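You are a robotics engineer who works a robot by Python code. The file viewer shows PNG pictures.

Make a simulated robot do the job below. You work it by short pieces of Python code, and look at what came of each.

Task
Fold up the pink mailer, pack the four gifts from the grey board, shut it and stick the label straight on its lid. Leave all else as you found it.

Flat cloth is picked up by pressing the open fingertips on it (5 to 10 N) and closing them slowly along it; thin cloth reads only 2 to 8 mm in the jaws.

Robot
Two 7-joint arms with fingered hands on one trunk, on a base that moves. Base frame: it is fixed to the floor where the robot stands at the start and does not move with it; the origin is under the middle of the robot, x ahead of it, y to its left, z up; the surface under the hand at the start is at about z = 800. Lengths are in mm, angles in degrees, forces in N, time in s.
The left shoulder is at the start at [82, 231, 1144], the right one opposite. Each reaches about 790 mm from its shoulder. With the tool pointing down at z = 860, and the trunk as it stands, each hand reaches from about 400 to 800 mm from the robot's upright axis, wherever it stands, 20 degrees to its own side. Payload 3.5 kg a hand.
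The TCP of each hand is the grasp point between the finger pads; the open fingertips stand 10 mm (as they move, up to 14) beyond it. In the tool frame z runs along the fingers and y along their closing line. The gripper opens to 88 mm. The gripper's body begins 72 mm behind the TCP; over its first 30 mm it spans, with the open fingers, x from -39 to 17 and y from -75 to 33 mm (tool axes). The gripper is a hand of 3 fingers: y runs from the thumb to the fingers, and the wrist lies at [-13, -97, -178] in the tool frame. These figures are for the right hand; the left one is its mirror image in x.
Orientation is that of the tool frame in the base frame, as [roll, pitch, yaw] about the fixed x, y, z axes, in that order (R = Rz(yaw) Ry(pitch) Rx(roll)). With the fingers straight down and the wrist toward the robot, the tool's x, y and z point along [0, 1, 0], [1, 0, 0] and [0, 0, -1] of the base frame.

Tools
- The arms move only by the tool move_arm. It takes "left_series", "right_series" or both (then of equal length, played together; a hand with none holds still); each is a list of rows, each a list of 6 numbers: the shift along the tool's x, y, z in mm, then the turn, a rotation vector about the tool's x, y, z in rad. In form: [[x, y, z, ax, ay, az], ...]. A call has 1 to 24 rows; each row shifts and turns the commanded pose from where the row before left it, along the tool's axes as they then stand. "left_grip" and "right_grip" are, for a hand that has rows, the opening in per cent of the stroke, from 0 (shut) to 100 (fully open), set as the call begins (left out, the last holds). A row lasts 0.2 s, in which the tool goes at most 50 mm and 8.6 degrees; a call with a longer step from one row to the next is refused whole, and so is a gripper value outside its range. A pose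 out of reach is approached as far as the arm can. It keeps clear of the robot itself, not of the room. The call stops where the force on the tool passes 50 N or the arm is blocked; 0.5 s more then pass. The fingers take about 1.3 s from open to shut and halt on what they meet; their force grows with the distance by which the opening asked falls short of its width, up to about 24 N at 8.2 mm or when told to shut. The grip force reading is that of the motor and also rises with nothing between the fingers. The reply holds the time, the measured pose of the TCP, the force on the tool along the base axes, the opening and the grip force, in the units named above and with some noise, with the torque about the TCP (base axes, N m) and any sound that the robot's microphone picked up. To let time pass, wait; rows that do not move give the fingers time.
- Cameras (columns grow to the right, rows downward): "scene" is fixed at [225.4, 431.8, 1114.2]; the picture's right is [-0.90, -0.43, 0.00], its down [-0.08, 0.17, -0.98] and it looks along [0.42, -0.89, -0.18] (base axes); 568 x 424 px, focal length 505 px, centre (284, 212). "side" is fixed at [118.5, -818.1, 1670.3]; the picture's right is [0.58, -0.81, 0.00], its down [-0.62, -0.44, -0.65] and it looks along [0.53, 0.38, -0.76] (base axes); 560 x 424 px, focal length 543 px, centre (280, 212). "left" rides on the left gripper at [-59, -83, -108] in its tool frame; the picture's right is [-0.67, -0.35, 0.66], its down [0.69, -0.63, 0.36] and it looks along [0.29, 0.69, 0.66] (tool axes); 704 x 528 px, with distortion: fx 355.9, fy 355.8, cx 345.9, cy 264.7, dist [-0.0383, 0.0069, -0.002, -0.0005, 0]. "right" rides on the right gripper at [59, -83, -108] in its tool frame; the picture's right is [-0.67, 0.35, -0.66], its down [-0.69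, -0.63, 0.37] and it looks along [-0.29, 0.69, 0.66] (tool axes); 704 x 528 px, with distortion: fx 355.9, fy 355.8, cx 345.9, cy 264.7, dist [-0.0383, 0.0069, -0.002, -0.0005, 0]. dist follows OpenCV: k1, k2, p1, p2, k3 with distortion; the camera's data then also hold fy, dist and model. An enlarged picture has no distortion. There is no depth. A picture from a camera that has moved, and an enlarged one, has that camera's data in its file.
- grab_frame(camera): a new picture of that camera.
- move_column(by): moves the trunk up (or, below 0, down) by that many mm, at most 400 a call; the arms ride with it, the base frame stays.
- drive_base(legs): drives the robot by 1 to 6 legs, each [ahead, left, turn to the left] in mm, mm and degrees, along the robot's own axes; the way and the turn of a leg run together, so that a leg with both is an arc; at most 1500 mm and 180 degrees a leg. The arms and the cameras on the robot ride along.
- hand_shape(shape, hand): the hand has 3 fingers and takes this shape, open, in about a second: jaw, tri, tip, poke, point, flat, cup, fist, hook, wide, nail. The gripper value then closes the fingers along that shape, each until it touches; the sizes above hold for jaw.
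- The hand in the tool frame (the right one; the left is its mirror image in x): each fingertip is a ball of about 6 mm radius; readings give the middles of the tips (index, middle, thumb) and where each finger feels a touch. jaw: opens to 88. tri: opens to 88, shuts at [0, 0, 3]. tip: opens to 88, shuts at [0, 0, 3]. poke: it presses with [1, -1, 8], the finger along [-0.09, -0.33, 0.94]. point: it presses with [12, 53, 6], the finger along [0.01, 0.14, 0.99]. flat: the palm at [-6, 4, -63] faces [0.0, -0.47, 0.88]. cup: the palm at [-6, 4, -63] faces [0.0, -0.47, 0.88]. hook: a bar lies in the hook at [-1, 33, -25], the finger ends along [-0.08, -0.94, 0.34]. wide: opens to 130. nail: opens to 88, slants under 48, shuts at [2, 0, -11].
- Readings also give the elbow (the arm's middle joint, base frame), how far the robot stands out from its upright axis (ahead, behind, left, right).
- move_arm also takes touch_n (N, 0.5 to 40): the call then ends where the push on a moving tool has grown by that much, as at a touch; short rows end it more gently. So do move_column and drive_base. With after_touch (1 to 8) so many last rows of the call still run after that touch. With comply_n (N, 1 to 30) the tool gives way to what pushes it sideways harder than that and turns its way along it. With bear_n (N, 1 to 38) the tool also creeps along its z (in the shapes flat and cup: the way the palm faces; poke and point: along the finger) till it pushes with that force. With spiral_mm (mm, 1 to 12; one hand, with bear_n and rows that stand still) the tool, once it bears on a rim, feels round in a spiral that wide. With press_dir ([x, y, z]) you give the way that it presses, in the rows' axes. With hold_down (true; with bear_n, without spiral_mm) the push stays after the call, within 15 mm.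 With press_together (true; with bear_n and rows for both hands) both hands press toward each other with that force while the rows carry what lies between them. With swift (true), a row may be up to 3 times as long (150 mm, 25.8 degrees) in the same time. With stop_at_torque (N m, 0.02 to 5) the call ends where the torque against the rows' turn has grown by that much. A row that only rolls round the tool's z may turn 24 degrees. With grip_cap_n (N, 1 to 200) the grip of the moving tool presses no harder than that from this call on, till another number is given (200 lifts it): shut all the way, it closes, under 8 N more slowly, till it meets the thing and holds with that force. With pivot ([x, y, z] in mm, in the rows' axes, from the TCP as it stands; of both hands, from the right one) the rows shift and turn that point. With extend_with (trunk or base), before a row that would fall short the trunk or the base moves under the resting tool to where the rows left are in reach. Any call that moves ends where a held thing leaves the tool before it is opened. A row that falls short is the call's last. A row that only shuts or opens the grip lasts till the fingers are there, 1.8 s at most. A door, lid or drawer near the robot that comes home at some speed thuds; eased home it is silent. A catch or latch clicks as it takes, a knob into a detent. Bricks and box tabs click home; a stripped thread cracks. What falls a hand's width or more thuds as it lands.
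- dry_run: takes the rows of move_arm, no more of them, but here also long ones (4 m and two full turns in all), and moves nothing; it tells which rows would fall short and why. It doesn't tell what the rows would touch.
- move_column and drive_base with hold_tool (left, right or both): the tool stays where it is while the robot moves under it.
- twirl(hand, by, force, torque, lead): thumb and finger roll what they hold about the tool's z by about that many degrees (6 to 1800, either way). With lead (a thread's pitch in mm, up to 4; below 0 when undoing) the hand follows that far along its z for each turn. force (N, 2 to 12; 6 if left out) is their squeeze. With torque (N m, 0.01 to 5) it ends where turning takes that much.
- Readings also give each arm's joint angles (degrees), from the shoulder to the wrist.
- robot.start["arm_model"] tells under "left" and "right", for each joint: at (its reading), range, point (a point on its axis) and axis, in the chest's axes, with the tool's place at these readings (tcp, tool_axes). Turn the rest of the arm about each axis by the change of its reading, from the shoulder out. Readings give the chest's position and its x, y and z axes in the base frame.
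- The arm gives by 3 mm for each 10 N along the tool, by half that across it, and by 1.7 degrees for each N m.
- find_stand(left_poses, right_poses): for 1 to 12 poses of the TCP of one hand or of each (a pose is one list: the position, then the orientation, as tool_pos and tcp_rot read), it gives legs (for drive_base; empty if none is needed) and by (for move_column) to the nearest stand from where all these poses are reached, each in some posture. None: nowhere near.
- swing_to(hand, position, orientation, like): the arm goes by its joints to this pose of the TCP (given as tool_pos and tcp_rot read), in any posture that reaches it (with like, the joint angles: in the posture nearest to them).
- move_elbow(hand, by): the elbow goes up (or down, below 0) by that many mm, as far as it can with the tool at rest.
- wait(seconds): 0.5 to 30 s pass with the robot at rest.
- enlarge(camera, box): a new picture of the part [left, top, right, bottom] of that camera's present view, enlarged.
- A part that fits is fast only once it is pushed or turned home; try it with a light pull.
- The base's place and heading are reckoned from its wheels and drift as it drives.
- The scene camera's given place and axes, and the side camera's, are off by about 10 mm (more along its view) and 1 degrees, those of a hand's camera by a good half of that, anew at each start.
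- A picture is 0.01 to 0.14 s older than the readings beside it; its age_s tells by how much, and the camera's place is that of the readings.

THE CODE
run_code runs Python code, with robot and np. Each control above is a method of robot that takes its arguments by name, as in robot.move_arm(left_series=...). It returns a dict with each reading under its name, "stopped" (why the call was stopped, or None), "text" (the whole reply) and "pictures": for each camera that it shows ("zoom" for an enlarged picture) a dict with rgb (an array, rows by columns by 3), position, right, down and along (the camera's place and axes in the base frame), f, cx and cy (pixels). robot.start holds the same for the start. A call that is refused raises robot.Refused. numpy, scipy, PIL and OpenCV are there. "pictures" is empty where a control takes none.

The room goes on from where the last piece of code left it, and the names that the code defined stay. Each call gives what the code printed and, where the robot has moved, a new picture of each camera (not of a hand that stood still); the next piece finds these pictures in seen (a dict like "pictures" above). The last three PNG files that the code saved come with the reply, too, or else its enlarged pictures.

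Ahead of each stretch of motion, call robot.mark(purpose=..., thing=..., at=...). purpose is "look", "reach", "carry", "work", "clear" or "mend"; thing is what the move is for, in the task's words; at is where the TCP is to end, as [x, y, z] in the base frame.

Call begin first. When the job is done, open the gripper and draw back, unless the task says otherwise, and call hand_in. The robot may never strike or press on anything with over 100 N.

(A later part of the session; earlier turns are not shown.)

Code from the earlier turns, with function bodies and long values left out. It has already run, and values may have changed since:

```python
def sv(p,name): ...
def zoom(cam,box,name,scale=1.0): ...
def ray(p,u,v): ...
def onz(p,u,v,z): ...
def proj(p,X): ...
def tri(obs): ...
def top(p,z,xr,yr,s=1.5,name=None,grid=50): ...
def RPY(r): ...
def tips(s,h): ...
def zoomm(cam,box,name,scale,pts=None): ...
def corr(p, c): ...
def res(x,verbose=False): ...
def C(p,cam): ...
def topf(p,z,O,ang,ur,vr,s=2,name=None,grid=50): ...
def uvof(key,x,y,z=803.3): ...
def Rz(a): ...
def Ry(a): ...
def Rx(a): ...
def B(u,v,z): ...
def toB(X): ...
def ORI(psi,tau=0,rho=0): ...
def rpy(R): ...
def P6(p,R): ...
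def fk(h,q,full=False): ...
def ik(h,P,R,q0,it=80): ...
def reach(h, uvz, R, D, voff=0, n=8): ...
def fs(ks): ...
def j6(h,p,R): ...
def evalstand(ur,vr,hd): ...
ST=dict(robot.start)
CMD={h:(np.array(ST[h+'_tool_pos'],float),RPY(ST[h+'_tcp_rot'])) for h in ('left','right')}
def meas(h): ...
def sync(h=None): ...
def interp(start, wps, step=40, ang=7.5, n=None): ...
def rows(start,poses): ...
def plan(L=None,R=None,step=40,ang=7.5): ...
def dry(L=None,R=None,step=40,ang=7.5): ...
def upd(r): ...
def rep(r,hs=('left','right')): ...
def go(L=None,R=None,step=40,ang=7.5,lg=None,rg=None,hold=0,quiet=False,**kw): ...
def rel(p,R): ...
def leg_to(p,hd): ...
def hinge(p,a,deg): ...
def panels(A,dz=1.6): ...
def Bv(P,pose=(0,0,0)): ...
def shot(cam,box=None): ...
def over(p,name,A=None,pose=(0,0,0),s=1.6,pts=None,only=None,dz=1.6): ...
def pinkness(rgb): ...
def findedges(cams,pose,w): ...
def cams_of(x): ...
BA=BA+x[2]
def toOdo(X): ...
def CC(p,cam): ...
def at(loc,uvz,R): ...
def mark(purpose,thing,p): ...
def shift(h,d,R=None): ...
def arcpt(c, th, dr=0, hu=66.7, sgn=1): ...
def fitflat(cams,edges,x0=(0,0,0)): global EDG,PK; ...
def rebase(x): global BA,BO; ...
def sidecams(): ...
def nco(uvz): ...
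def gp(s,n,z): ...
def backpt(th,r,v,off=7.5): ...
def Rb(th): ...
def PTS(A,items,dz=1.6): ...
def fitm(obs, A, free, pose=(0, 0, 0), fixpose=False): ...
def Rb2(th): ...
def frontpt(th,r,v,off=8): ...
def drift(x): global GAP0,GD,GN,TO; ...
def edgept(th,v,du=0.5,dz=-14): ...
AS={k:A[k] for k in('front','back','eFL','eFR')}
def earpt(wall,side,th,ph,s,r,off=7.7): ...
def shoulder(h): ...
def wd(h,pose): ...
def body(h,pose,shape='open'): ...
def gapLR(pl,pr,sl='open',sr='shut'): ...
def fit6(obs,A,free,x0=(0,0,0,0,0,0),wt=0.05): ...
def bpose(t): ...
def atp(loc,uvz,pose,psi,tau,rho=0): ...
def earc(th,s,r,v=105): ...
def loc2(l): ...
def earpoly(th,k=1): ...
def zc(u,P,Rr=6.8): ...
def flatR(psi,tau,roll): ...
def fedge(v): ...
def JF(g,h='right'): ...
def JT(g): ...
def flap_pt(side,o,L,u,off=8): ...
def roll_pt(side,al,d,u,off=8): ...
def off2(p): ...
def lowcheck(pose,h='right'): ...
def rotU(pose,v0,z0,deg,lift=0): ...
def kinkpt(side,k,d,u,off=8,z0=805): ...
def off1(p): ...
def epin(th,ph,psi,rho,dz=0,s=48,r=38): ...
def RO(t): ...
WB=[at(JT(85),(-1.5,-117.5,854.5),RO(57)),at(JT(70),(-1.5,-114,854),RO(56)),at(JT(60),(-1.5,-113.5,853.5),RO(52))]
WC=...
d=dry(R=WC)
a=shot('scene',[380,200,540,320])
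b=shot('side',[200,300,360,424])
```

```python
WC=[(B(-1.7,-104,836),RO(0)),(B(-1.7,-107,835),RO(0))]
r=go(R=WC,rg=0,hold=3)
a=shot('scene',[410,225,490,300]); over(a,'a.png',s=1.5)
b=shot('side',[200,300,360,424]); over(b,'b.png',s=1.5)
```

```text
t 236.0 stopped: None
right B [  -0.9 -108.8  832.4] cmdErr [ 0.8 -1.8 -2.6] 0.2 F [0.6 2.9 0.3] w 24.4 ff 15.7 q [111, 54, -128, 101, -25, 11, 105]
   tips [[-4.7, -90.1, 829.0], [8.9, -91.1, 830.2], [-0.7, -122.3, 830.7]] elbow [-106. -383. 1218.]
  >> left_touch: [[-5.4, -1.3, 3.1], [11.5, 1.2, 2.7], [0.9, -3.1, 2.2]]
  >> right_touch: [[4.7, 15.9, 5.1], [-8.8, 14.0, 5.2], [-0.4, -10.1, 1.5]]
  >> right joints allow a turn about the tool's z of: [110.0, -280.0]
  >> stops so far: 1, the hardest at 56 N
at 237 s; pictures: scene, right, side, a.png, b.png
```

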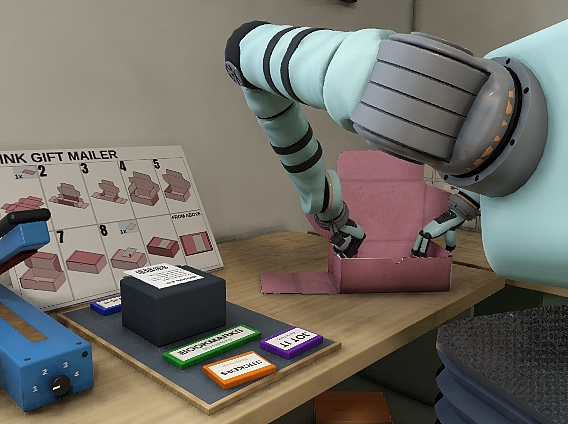

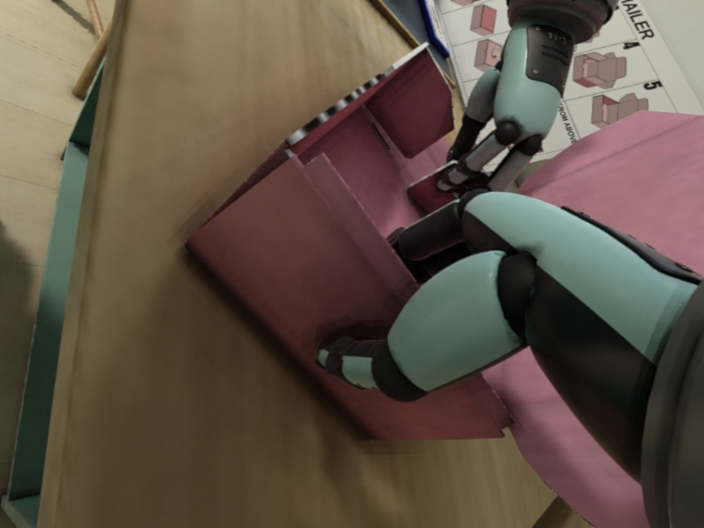

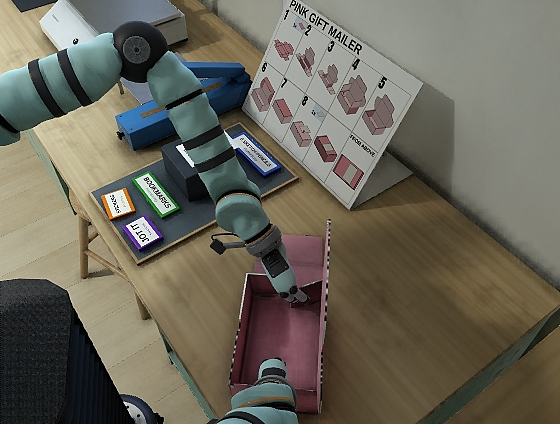

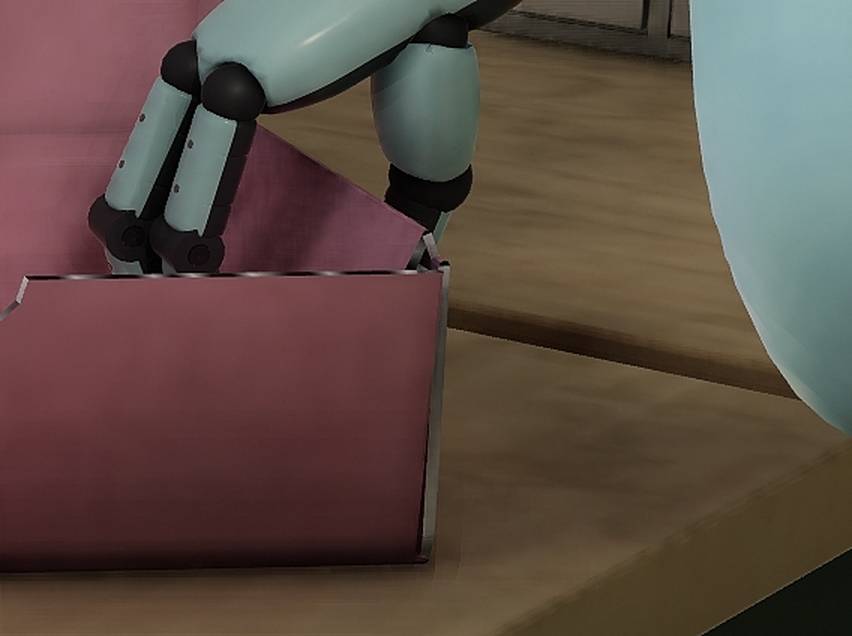

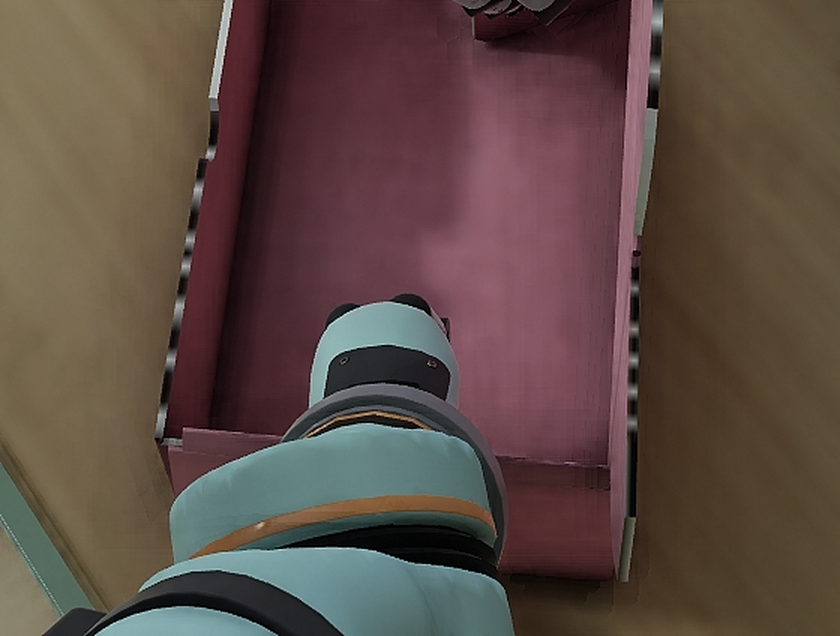

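```python
l=shot('left'); over(l,'a.png',s=1.5)
c=shot('right',[240,110,400,230]); over(c,'b.png',s=1.3)
a=shot('scene',[432,245,462,275]); over(a,'c.png',s=1.5)
```

```text
at 237 s; pictures: a.png, b.png, c.png
```

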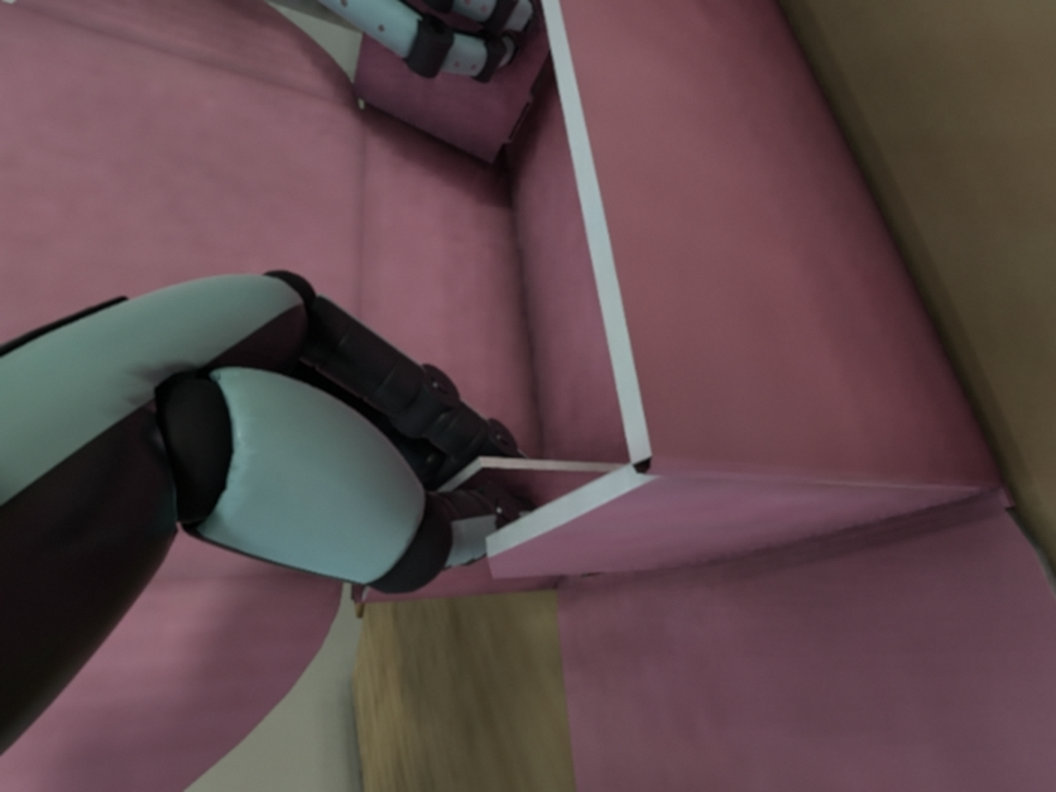

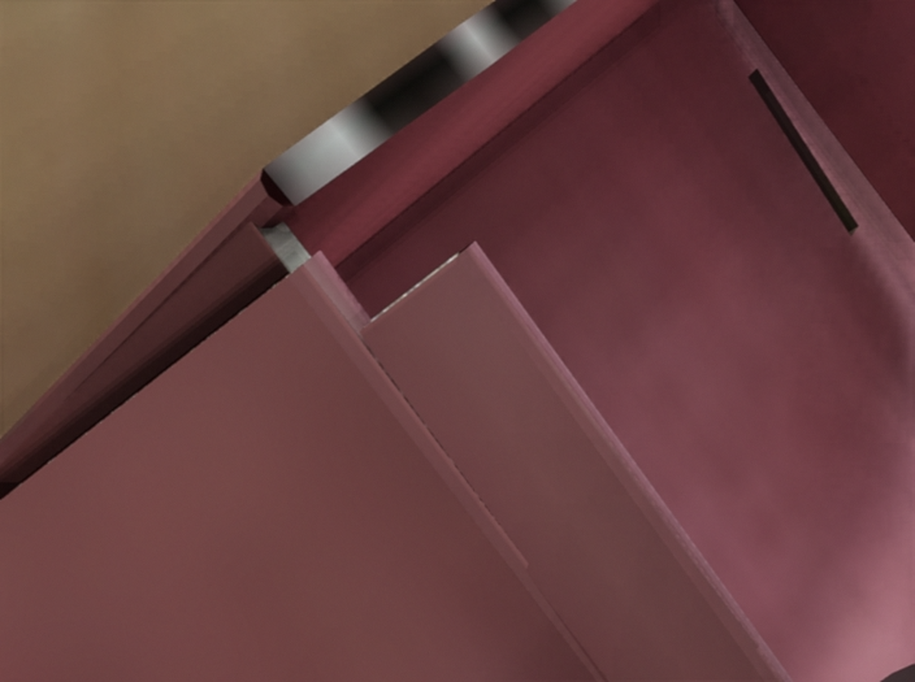

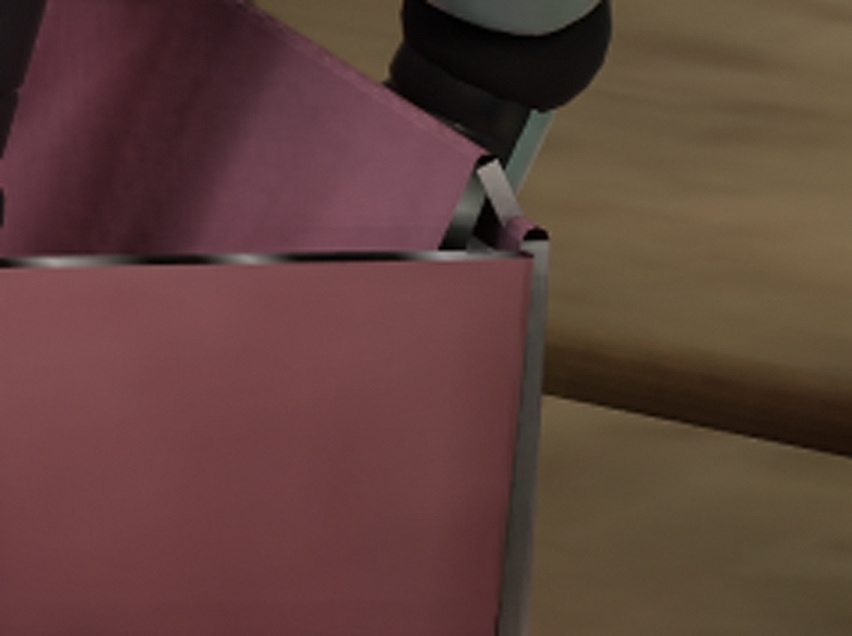

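```python
p0,R0c=CMD['right']; th=toB(p0+R0c@JT(20)); print(th)
WD=[at(JT(20),th+[0,0,-1],RO(-4)),at(JT(20),th+[0,0,-2.5],RO(-8)),at(JT(20),th+[0,-0.5,-4],RO(-12))]
d=dry(R=WD,step=3,ang=2.1)
if d['text'].startswith('every'):
    mark('work','tabs of the right inner wall',WD[-1][0])
    r=go(R=WD,step=3,ang=2.1,rg=0,hold=2)
    l=shot('left',[220,0,400,135]); over(l,'a.png',s=1.2)
    a=shot('scene',[425,240,470,295]); over(a,'b.png',s=1.5)
```

```text
[  -1.5 -122.6  833. ]
every row is in reach
right fingertips at the last pose, as now bent (base frame): [[392.0, -614.0, 820.0], [398.0, -626.0, 821.0], [370.0, -632.0, 828.0]]
t 238.7 stopped: None
right B [  -1.7 -109.4  830. ] cmdErr [-0.  -2.   2.3] 0.5 F [ 1.5 -3.1 10.2] w 15.9 ff 23.9 q [121, 41, -141, 98, -23, 13, 113]
   tips [[-7.9, -99.1, 824.3], [6.3, -98.6, 827.6], [-2.2, -121.5, 831.4]] elbow [-111. -316. 1250.]
  >> left_touch: [[-4.9, 0.9, 2.6], [11.0, 0.6, 2.4], [0.0, -3.1, 2.6]]
  >> right_touch: [[6.4, 9.1, 4.2], [-5.8, 7.2, 5.6], [1.0, -9.1, 1.1]]
  >> right joints allow a turn about the tool's z of: [10.0, -360.0]
  >> stops so far: 1, the hardest at 56 N
at 239 s; pictures: scene, right, side, a.png, b.png
```

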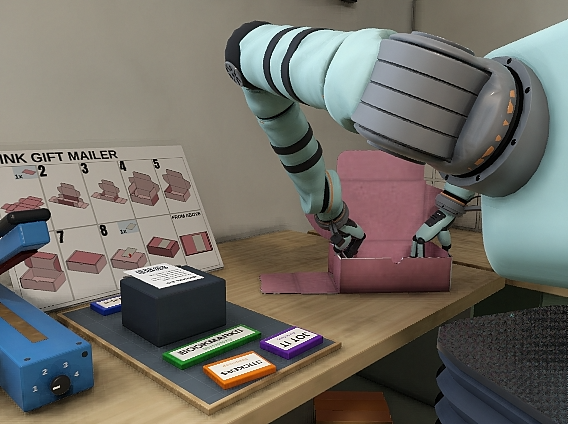

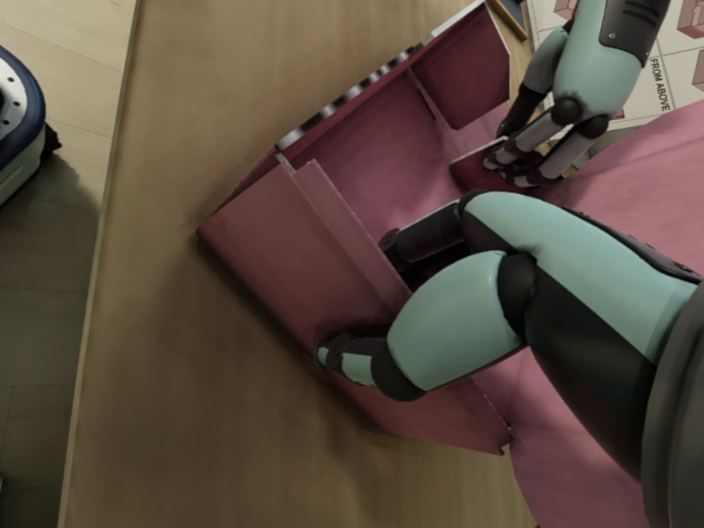

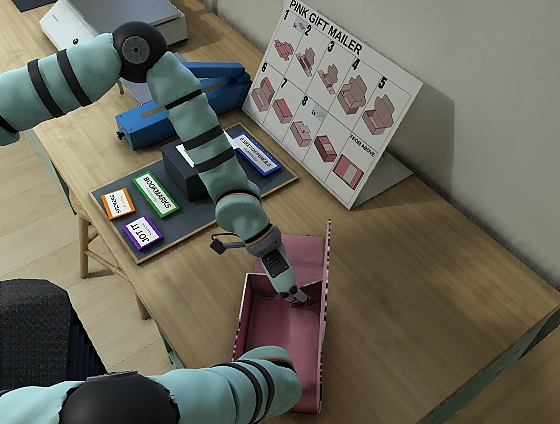

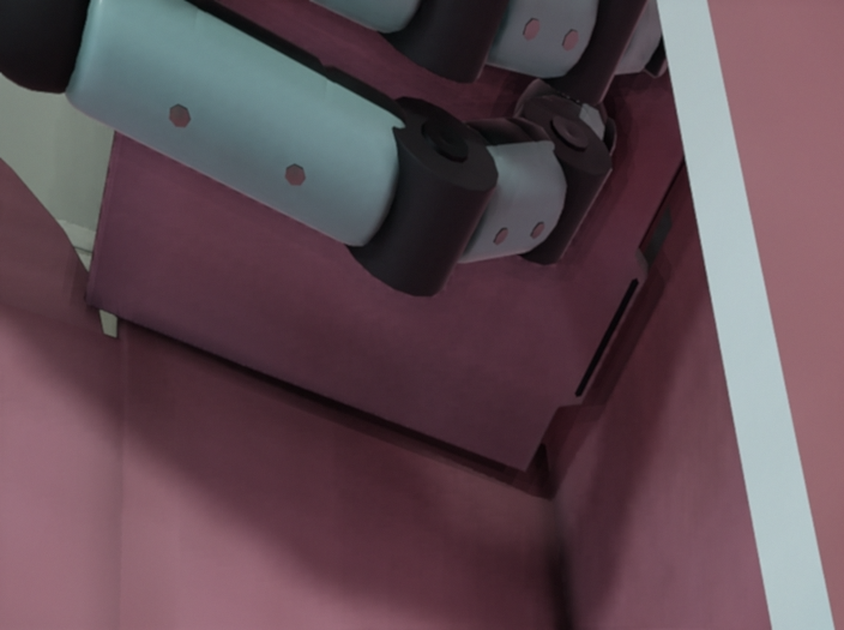

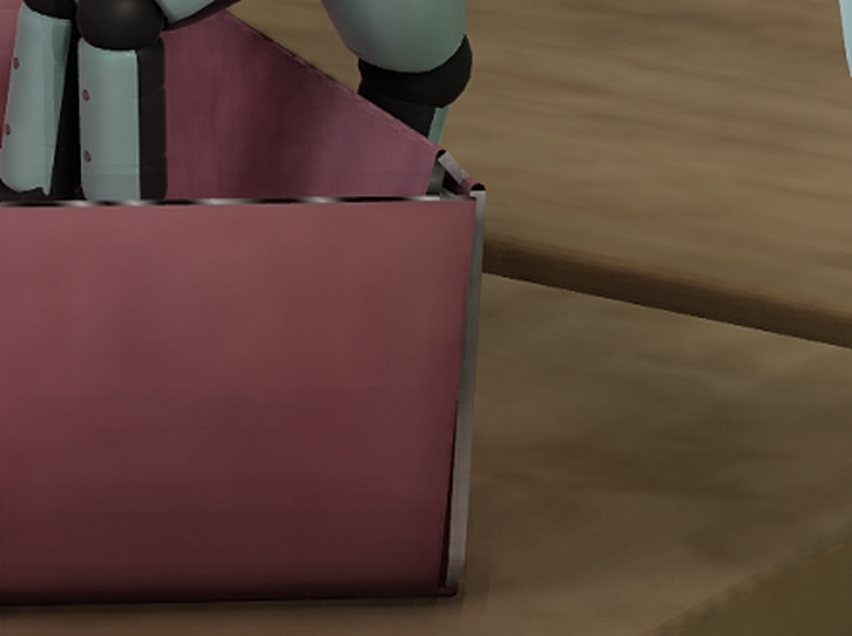

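```python
A=dict(AS); A.update(oR=91,sR=45,iR=130,eBL=114)
pz=(0,-6,0)
a=shot('scene',[320,220,480,320]); over(a,'a.png',A,pose=pz,s=1.8,only=['front','floor','oR','iR','back','oL','iL'])
c=shot('right'); over(c,'c.png',A,pose=pz,s=1.5,only=['oR','iR','front','eBL','eFL'])
print(toB(tips(ST,'left')), toB(CMD['left'][0]), toB(meas('left')[0]), ST['left_contact_force'])
```

```text
[[ 25.5  70.9 835.2]
 [ 39.9  74.7 841.4]
 [ 26.3  80.7 837.2]] [ 28.1  73.9 841.4] [ 27.9  74.9 839.4] [-0.3, 1.4, 10.9]
at 239 s; pictures: a.png, c.png
```

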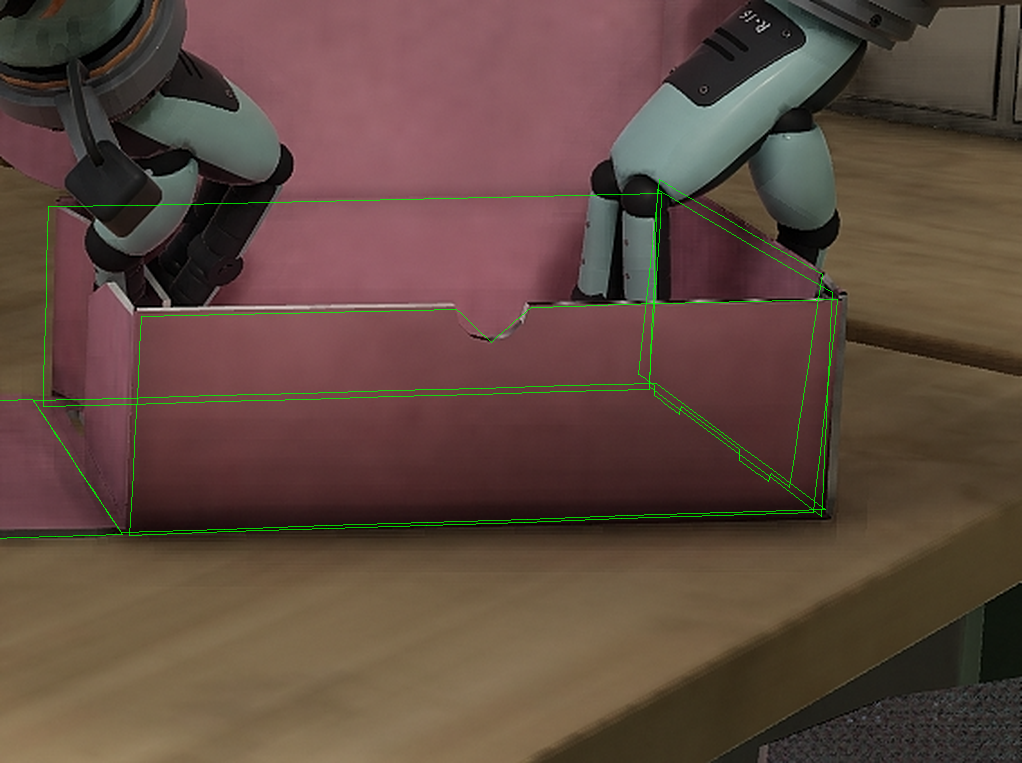

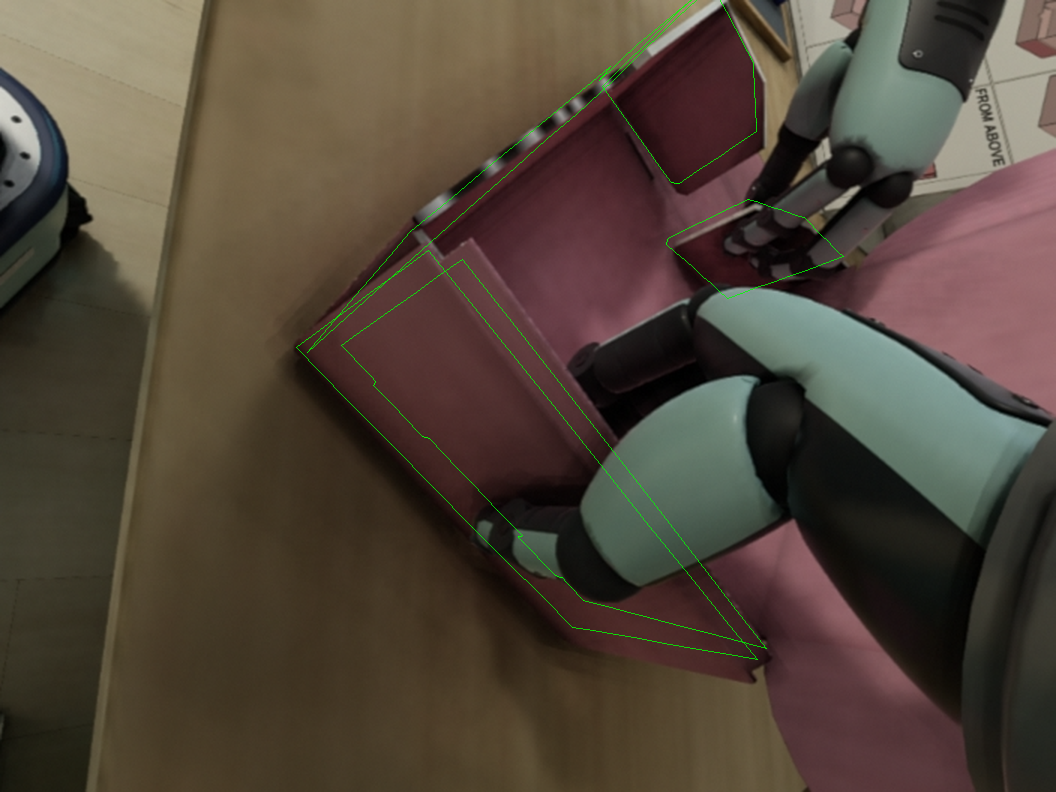

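```python
obs=[(a,1.8,[(('front',-135.3,105,-1),(136,309)),(('front',-135.3,-105,-1),(836,299)),(('front',-66.7,105,-1),(128,533)),(('front',-66.7,-105,-1),(822,518)),(('oR',-68,-177.3,-1),(847,295))]),
(c,1.5,[(('oR',-68,-108,-1),(297,352)),(('oR',-68,-177.3,-1),(418,245)),(('oR',68,-177.3,-1),(752,682)),(('sR',-63.3,-183.6,-1),(468,238))])]
x,A=fit6(obs,A,['front','oR','sR'],x0=np.array([0,-6,0,0,0,0.]))
rebase(x[:3]); AS.update(A)
print(toB(tips(ST,'right')), PTS(A,[('sR',-42,-183.6,0)]))
RL=ORI(-80,12,22)
print(Rz(-BA)@RL, Rz(-BA)@CMD['left'][1])
PL=at((0,0,3),(-42,-103,886),RL)
for sh in ('shut',): print(gapLR(PL,meas('right'),'shut','shut'), wd('left',PL))
print(toB(body('left',PL,'shut')[0]).round(0)); print(toB(body('right',meas('right'),'shut')[0]).round(0))
```

```text
pose [2.56, -8.65, -2.11, -0.08, -0.58, 0.7] {'front': 88.7, 'oR': 91.9, 'sR': 59.1} res [0.3, 0.3, 0.1, 0.7, 1.5, 3.9, 0.6, 0.4, 0.7]
[[  -7.1  -90.8  824.3]
 [   7.1  -89.8  827.6]
 [  -0.5 -112.9  831.4]] [[ -42.  -100.2  874. ]]
[[ 0.9  0.2  0.4]
 [ 0.2 -1.  -0.1]
 [ 0.4  0.2 -0.9]] [[ 0.8  0.5  0.4]
 [ 0.5 -0.9  0.1]
 [ 0.4  0.1 -0.9]]
(2, (np.int64(4), np.int64(0))) 420.4201781465914
[[-154.  -23.  948.]
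 [-120.   16. 1035.]
 [ -96.  -32.  994.]
 [ -74.  -86.  967.]
 [ -64. -116.  948.]
 [ -71.  -62.  931.]
 [ -42. -103.  886.]
 [ -50. -121.  916.]
 [ -57.  -78.  907.]]
[[ -69. -164.  946.]
 [  -4. -160. 1024.]
 [  -5. -130.  964.]
 [  -5.  -89.  914.]
 [  -8.  -68.  884.]
 [  -6. -124.  891.]
 [  -0. -101.  827.]
 [  -4.  -74.  850.]
 [  -3. -118.  859.]]
at 239 s; pictures: none, as the robot has not moved
```

```python
rebase([0,2.5,0])
LF0=np.array([2,6,3.])
for ps,t,ro in ((-85,22,20),(-85,28,20),(-75,25,15),(-70,25,10),(-90,25,15)):
    RL=ORI(ps,t,ro); PL=at(LF0,(-40,-103.5,884),RL)
    a_,ra=body('left',PL,'shut'); b_,rb=body('right',meas('right'),'shut')
    D=np.linalg.norm(a_[:,None]-b_[None],axis=2)-ra[:,None]-rb[None]
    print(ps,t,ro,D.min(0).round(0),wd('left',PL).round(0))
print(toB(meas('left')[0]))
```

```text
-85 22 20 [22. 51. 15.  4. 13. 15. 41. 22. 24.] 434.0
-85 28 20 [24. 55. 17.  3. 13. 15. 40. 22. 24.] 437.0
-75 25 15 [23. 49. 12.  1. 14. 16. 41. 23. 25.] 424.0
-70 25 10 [23. 46.  9. -2. 14. 14. 42. 23. 25.] 424.0
-90 25 15 [24. 51. 13.  1. 12. 15. 40. 21. 24.] 461.0
[ 22.3  81.9 839.4]
at 239 s; pictures: none, as the robot has not moved
```

```python
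RL=ORI(-85,22,22)
sync('left'); p0,Rc=CMD['left']
W1=[(p0+Bv([-2,6,20])-Bv([0,0,0]),Rc),(p0+Bv([-6,4,52])-Bv([0,0,0]),Rc)]
W2=[at(LF0,(-30,-40,910),ORI(-78,15,23)),at(LF0,(-43,-100,902),RL)]
d=dry(L=W1+W2)
mark('clear','back-left ear of the mailer',W1[-1][0])
r=go(L=W1,step=20,lg=28)
if not r['stopped']:
    mark('reach','top of the right side wall',W2[-1][0])
    r=go(L=W2,step=35,lg=0,hold=1)
    rep(r,['right'])
    a=shot('scene',[320,200,480,320]); over(a,'a.png',s=1.6)
    l=shot('left'); over(l,'b.png',A,s=1.3,only=['oR','iR','front'])
```

```text
every row is in reach
left fingertips at the last pose, as now bent (base frame): [[362.0, -580.0, 894.0], [369.0, -592.0, 900.0], [371.0, -578.0, 894.0]]
t 240.7 stopped: None
left B [ 16.8  85.6 888.2] cmdErr [ 0.5 -0.3 -3.2] 0.4 F [ 0.4 -0.3 -0.4] w 25.2 ff 0.1 q [121, 43, -132, 99, -18, -8, 109]
   tips [[22.7, 68.2, 884.4], [33.3, 74.3, 890.1], [8.8, 103.0, 885.0]] elbow [-264.  267. 1253.]
  >> right_touch: [[5.9, 9.0, 3.0], [-8.2, 7.8, 4.3], [-0.1, -5.0, 0.1]]
  >> left joints allow a turn about the tool's z of: [180.0, -100.0]
  >> stops so far: 1, the hardest at 56 N
t 242.5 stopped: None
left B [-46.6 -93.7 899.3] cmdErr [-0.1  0.3 -2.3] 0.5 F [ 1.  -0.4 -0.1] w 0.0 ff 24.2 q [100, 40, -102, 102, -29, -1, 98]
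   tips [[-50.3, -93.1, 893.9], [-38.0, -94.9, 901.4], [-44.2, -93.8, 899.3]] elbow [-247.  270. 1157.]
  >> right_touch: [[0.8, 8.3, 3.0], [-8.6, 7.6, 4.0], [-1.5, -5.0, 0.3]]
  >> left joints allow a turn about the tool's z of: [170.0, -150.0]
  >> stops so far: 1, the hardest at 56 N
t 242.5 stopped: None
right B [  -0.5 -102.   828.4] cmdErr [ 0.1 -0.7  0.7] 0.3 F [-2.2  0.1  7.7] w 12.8 ff 24.1 q [121, 41, -141, 99, -23, 13, 113]
   tips [[-1.7, -92.7, 823.9], [8.1, -91.1, 825.1], [1.1, -110.8, 830.3]] elbow [-102. -308. 1251.]
  >> right_touch: [[0.8, 8.3, 3.0], [-8.6, 7.6, 4.0], [-1.5, -5.0, 0.3]]
  >> left joints allow a turn about the tool's z of: [170.0, -150.0]
  >> stops so far: 1, the hardest at 56 N
at 244 s; pictures: scene, right, left, side, a.png, b.png
```

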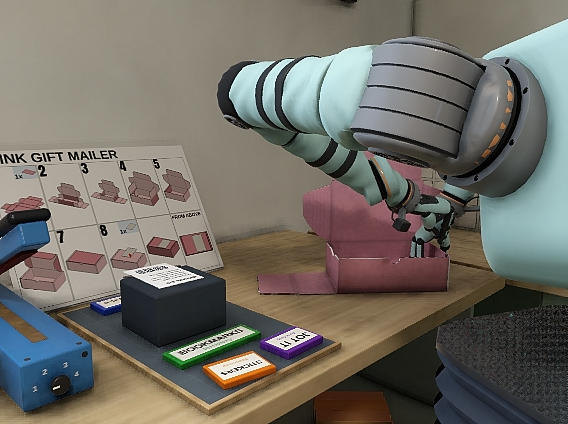

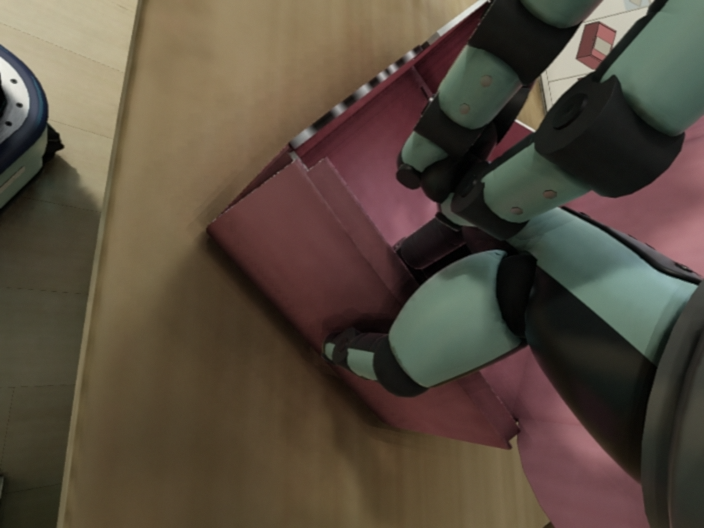

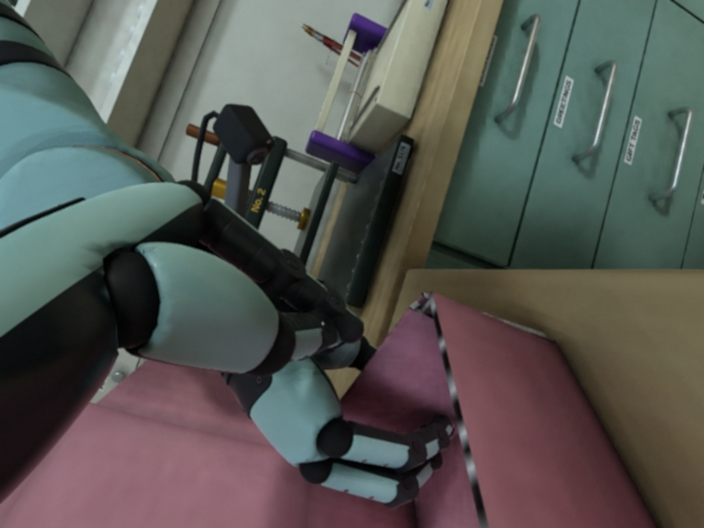

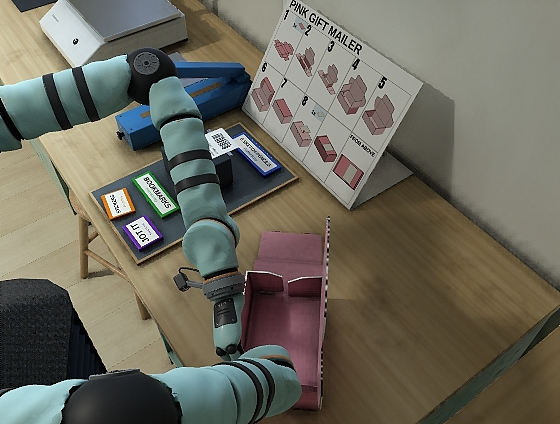

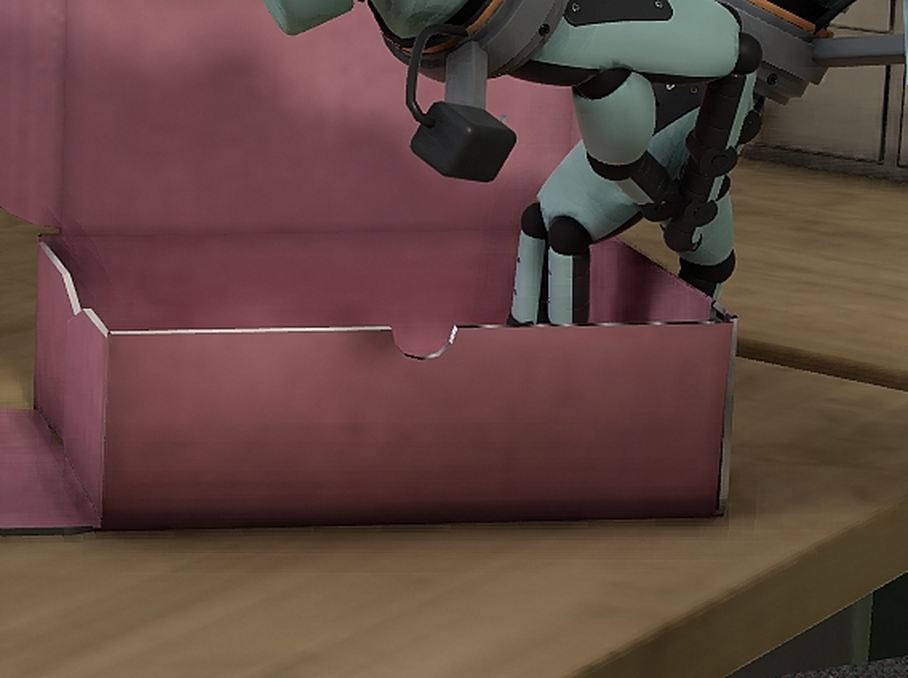

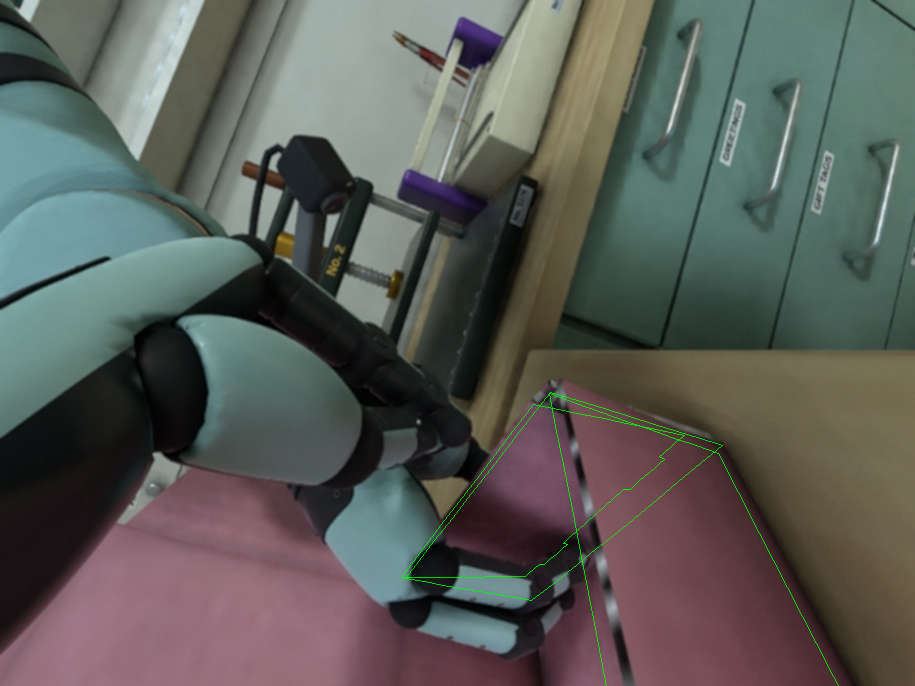

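```python
p,Rc=CMD['left']; p1=p+Bv([3,-6.3,-6])-Bv([0,0,0])
dn=[float(a) for a in Rc.T@np.array([0,0,-1.])]
mark('work','top of the right side wall',p1-[0,0,12])
r=go(L=[(p1,Rc)],hold=7,bear_n=24,press_dir=dn,hold_down=True)
rep(r,['right'])
a=shot('scene',[410,225,480,300]); over(a,'a.png',s=1.5)
c=shot('right',[180,110,540,470]); over(c,'b.png',s=1.3)
```

```text
t 245.8 stopped: None
left B [-43.9 -97.9 883.8] cmdErr [ -0.3   2.4 -11.8] 0.4 F [ 0.1  1.6 25.9] w 0.0 ff 4.9 q [97, 38, -100, 100, -30, -1, 96]
   tips [[-46.7, -97.0, 879.8], [-32.8, -101.7, 886.4], [-40.6, -99.1, 885.3]] elbow [-244.  272. 1138.]
  >> left_touch: [[-4.8, -0.5, 4.7], -, -]
  >> right_touch: [[3.1, 5.5, 2.7], [-10.2, 5.9, 2.4], [-1.0, -4.1, -0.6]]
  >> left joints allow a turn about the tool's z of: [120.0, -150.0]
  >> stops so far: 1, the hardest at 56 N
t 245.8 stopped: None
right B [  -1.2 -103.   827.9] cmdErr [-0.5 -1.7  0.2] 0.3 F [-0.  -3.2  4.9] w 12.5 ff 23.8 q [121, 41, -141, 98, -23, 13, 113]
   tips [[-4.4, -94.8, 824.1], [9.7, -94.8, 824.6], [0.1, -109.0, 829.1]] elbow [-101. -311. 1251.]
  >> left_touch: [[-4.8, -0.5, 4.7], -, -]
  >> right_touch: [[3.1, 5.5, 2.7], [-10.2, 5.9, 2.4], [-1.0, -4.1, -0.6]]
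  >> left joints allow a turn about the tool's z of: [120.0, -150.0]
  >> stops so far: 1, the hardest at 56 N
at 246 s; pictures: scene, left, side, a.png, b.png
```

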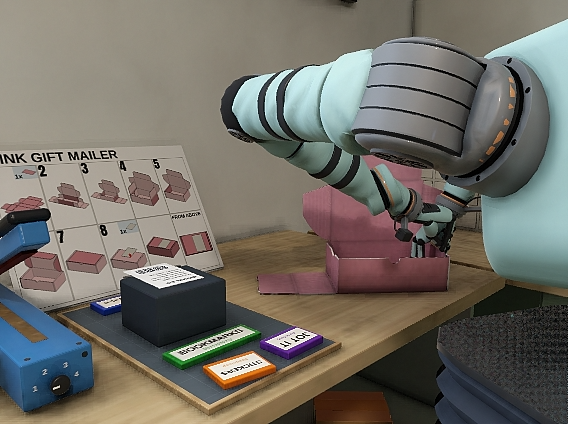

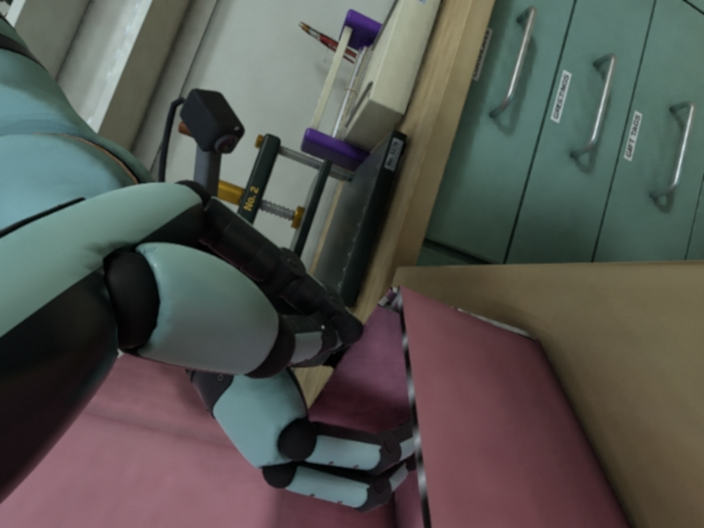

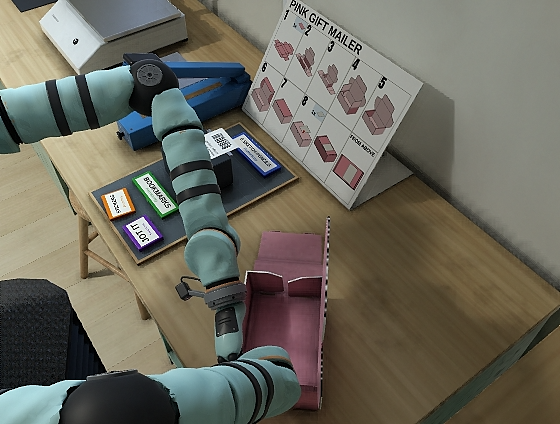

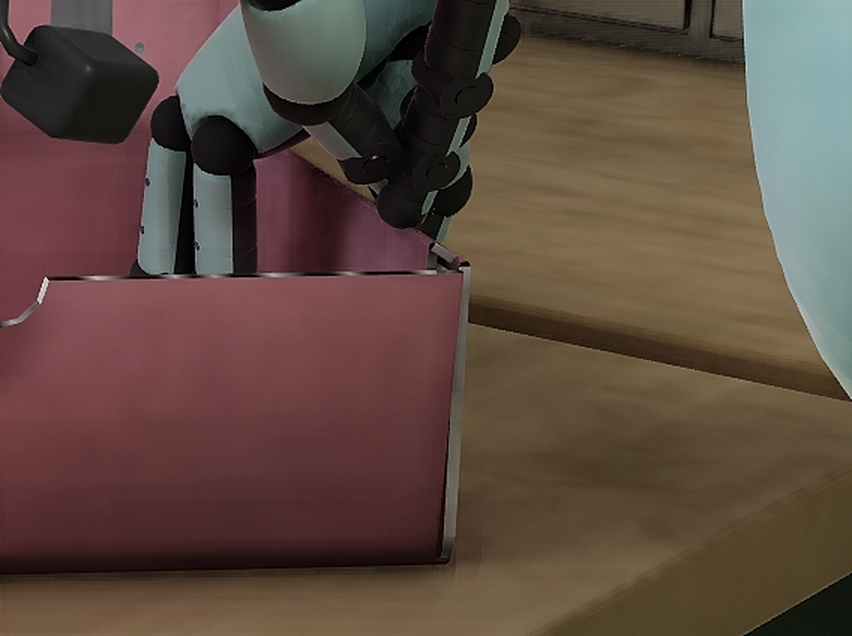

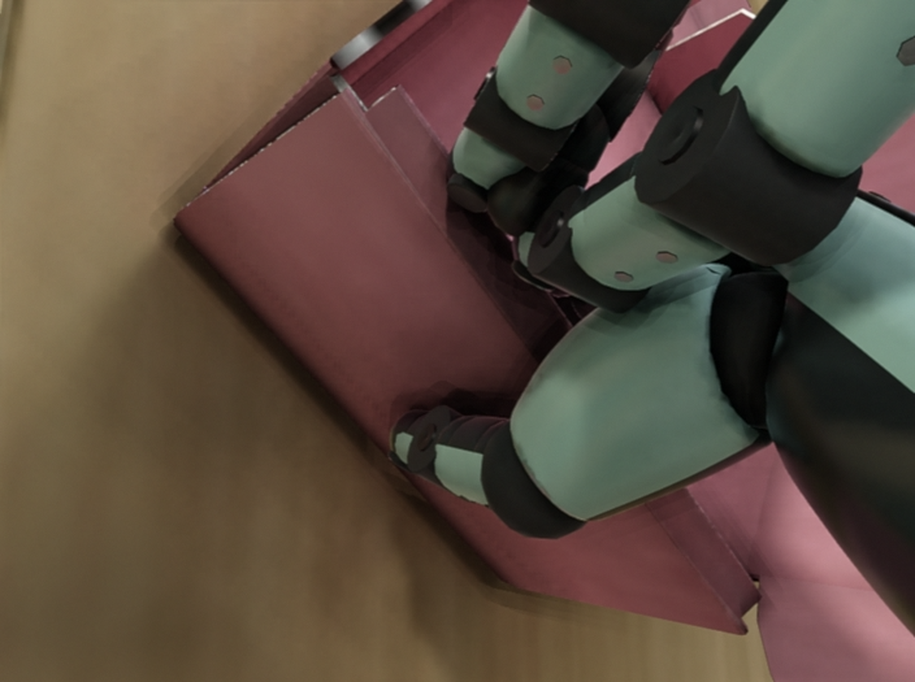

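```python
print(r['text'])
a=shot('scene',[435,248,457,268]); over(a,'a.png',s=1.5)
l=shot('left',[300,270,480,528]); over(l,'b.png',s=1.5)
c=shot('right',[270,130,350,200]); over(c,'c.png',s=1.2)
```

```text
t: 245.8
left_tool_pos: [363.3, -584.7, 883.8]
left_tcp_rot: [156.2, -20.0, -47.9]
left_contact_force: [1.4, 0.7, 25.9]
left_mean force: [0.22, 0.69, 18.44]
left_still pressing with: 24
left_moment: [0.06, 0.08, -0.04]
left_gripper_width: 0.0
left_finger_force: 4.9
left_shape: jaw
left_fingertips: [[-3.7, -2.6, 2.0], [10.1, 5.4, 3.4], [3.2, 1.9, 0.4]]
left_touch: [[-4.8, -0.5, 4.7], -, -]
left_joint angles: [97.0, 38.1, -100.5, 99.9, -29.7, -0.8, 95.9]
left_elbow: [593.2, -233.2, 1137.8]
right_tool_pos: [379.1, -624.7, 827.9]
right_tcp_rot: [-168.2, 6.0, 121.6]
right_contact_force: [-2.8, -1.5, 4.9]
right_mean force: [-2.3, -1.45, 4.7]
right_moment: [0.01, 0.0, -0.01]
right_gripper_width: 12.5
right_finger_force: 23.8
right_shape: jaw
right_fingertips: [[3.2, 8.9, 1.7], [-10.9, 8.4, 2.8], [-1.0, -6.1, 0.2]]
right_touch: [[3.1, 5.5, 2.7], [-10.2, 5.9, 2.4], [-1.0, -4.1, -0.6]]
right_joint angles: [121.0, 40.8, -140.6, 98.1, -23.1, 13.2, 113.2]
right_elbow: [148.9, -636.1, 1251.0]
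left joints allow a turn about the tool's z of: [120.0, -150.0]
trunk travel left (down, up): [-201.0, 253.0]
robot x, y, heading: [109.8, -175.6, -46.4]
stands out: [541.0, 261.0, 370.0, 360.0]
chest position: [127.3, -189.4, 1123.1]
chest axes: [[0.6839, -0.7097, -0.1693], [0.7201, 0.6939, -0.0001], [0.1176, -0.1219, 0.9856]]
stops so far: 1, the hardest at 56 N
at 246 s; pictures: a.png, b.png, c.png
```

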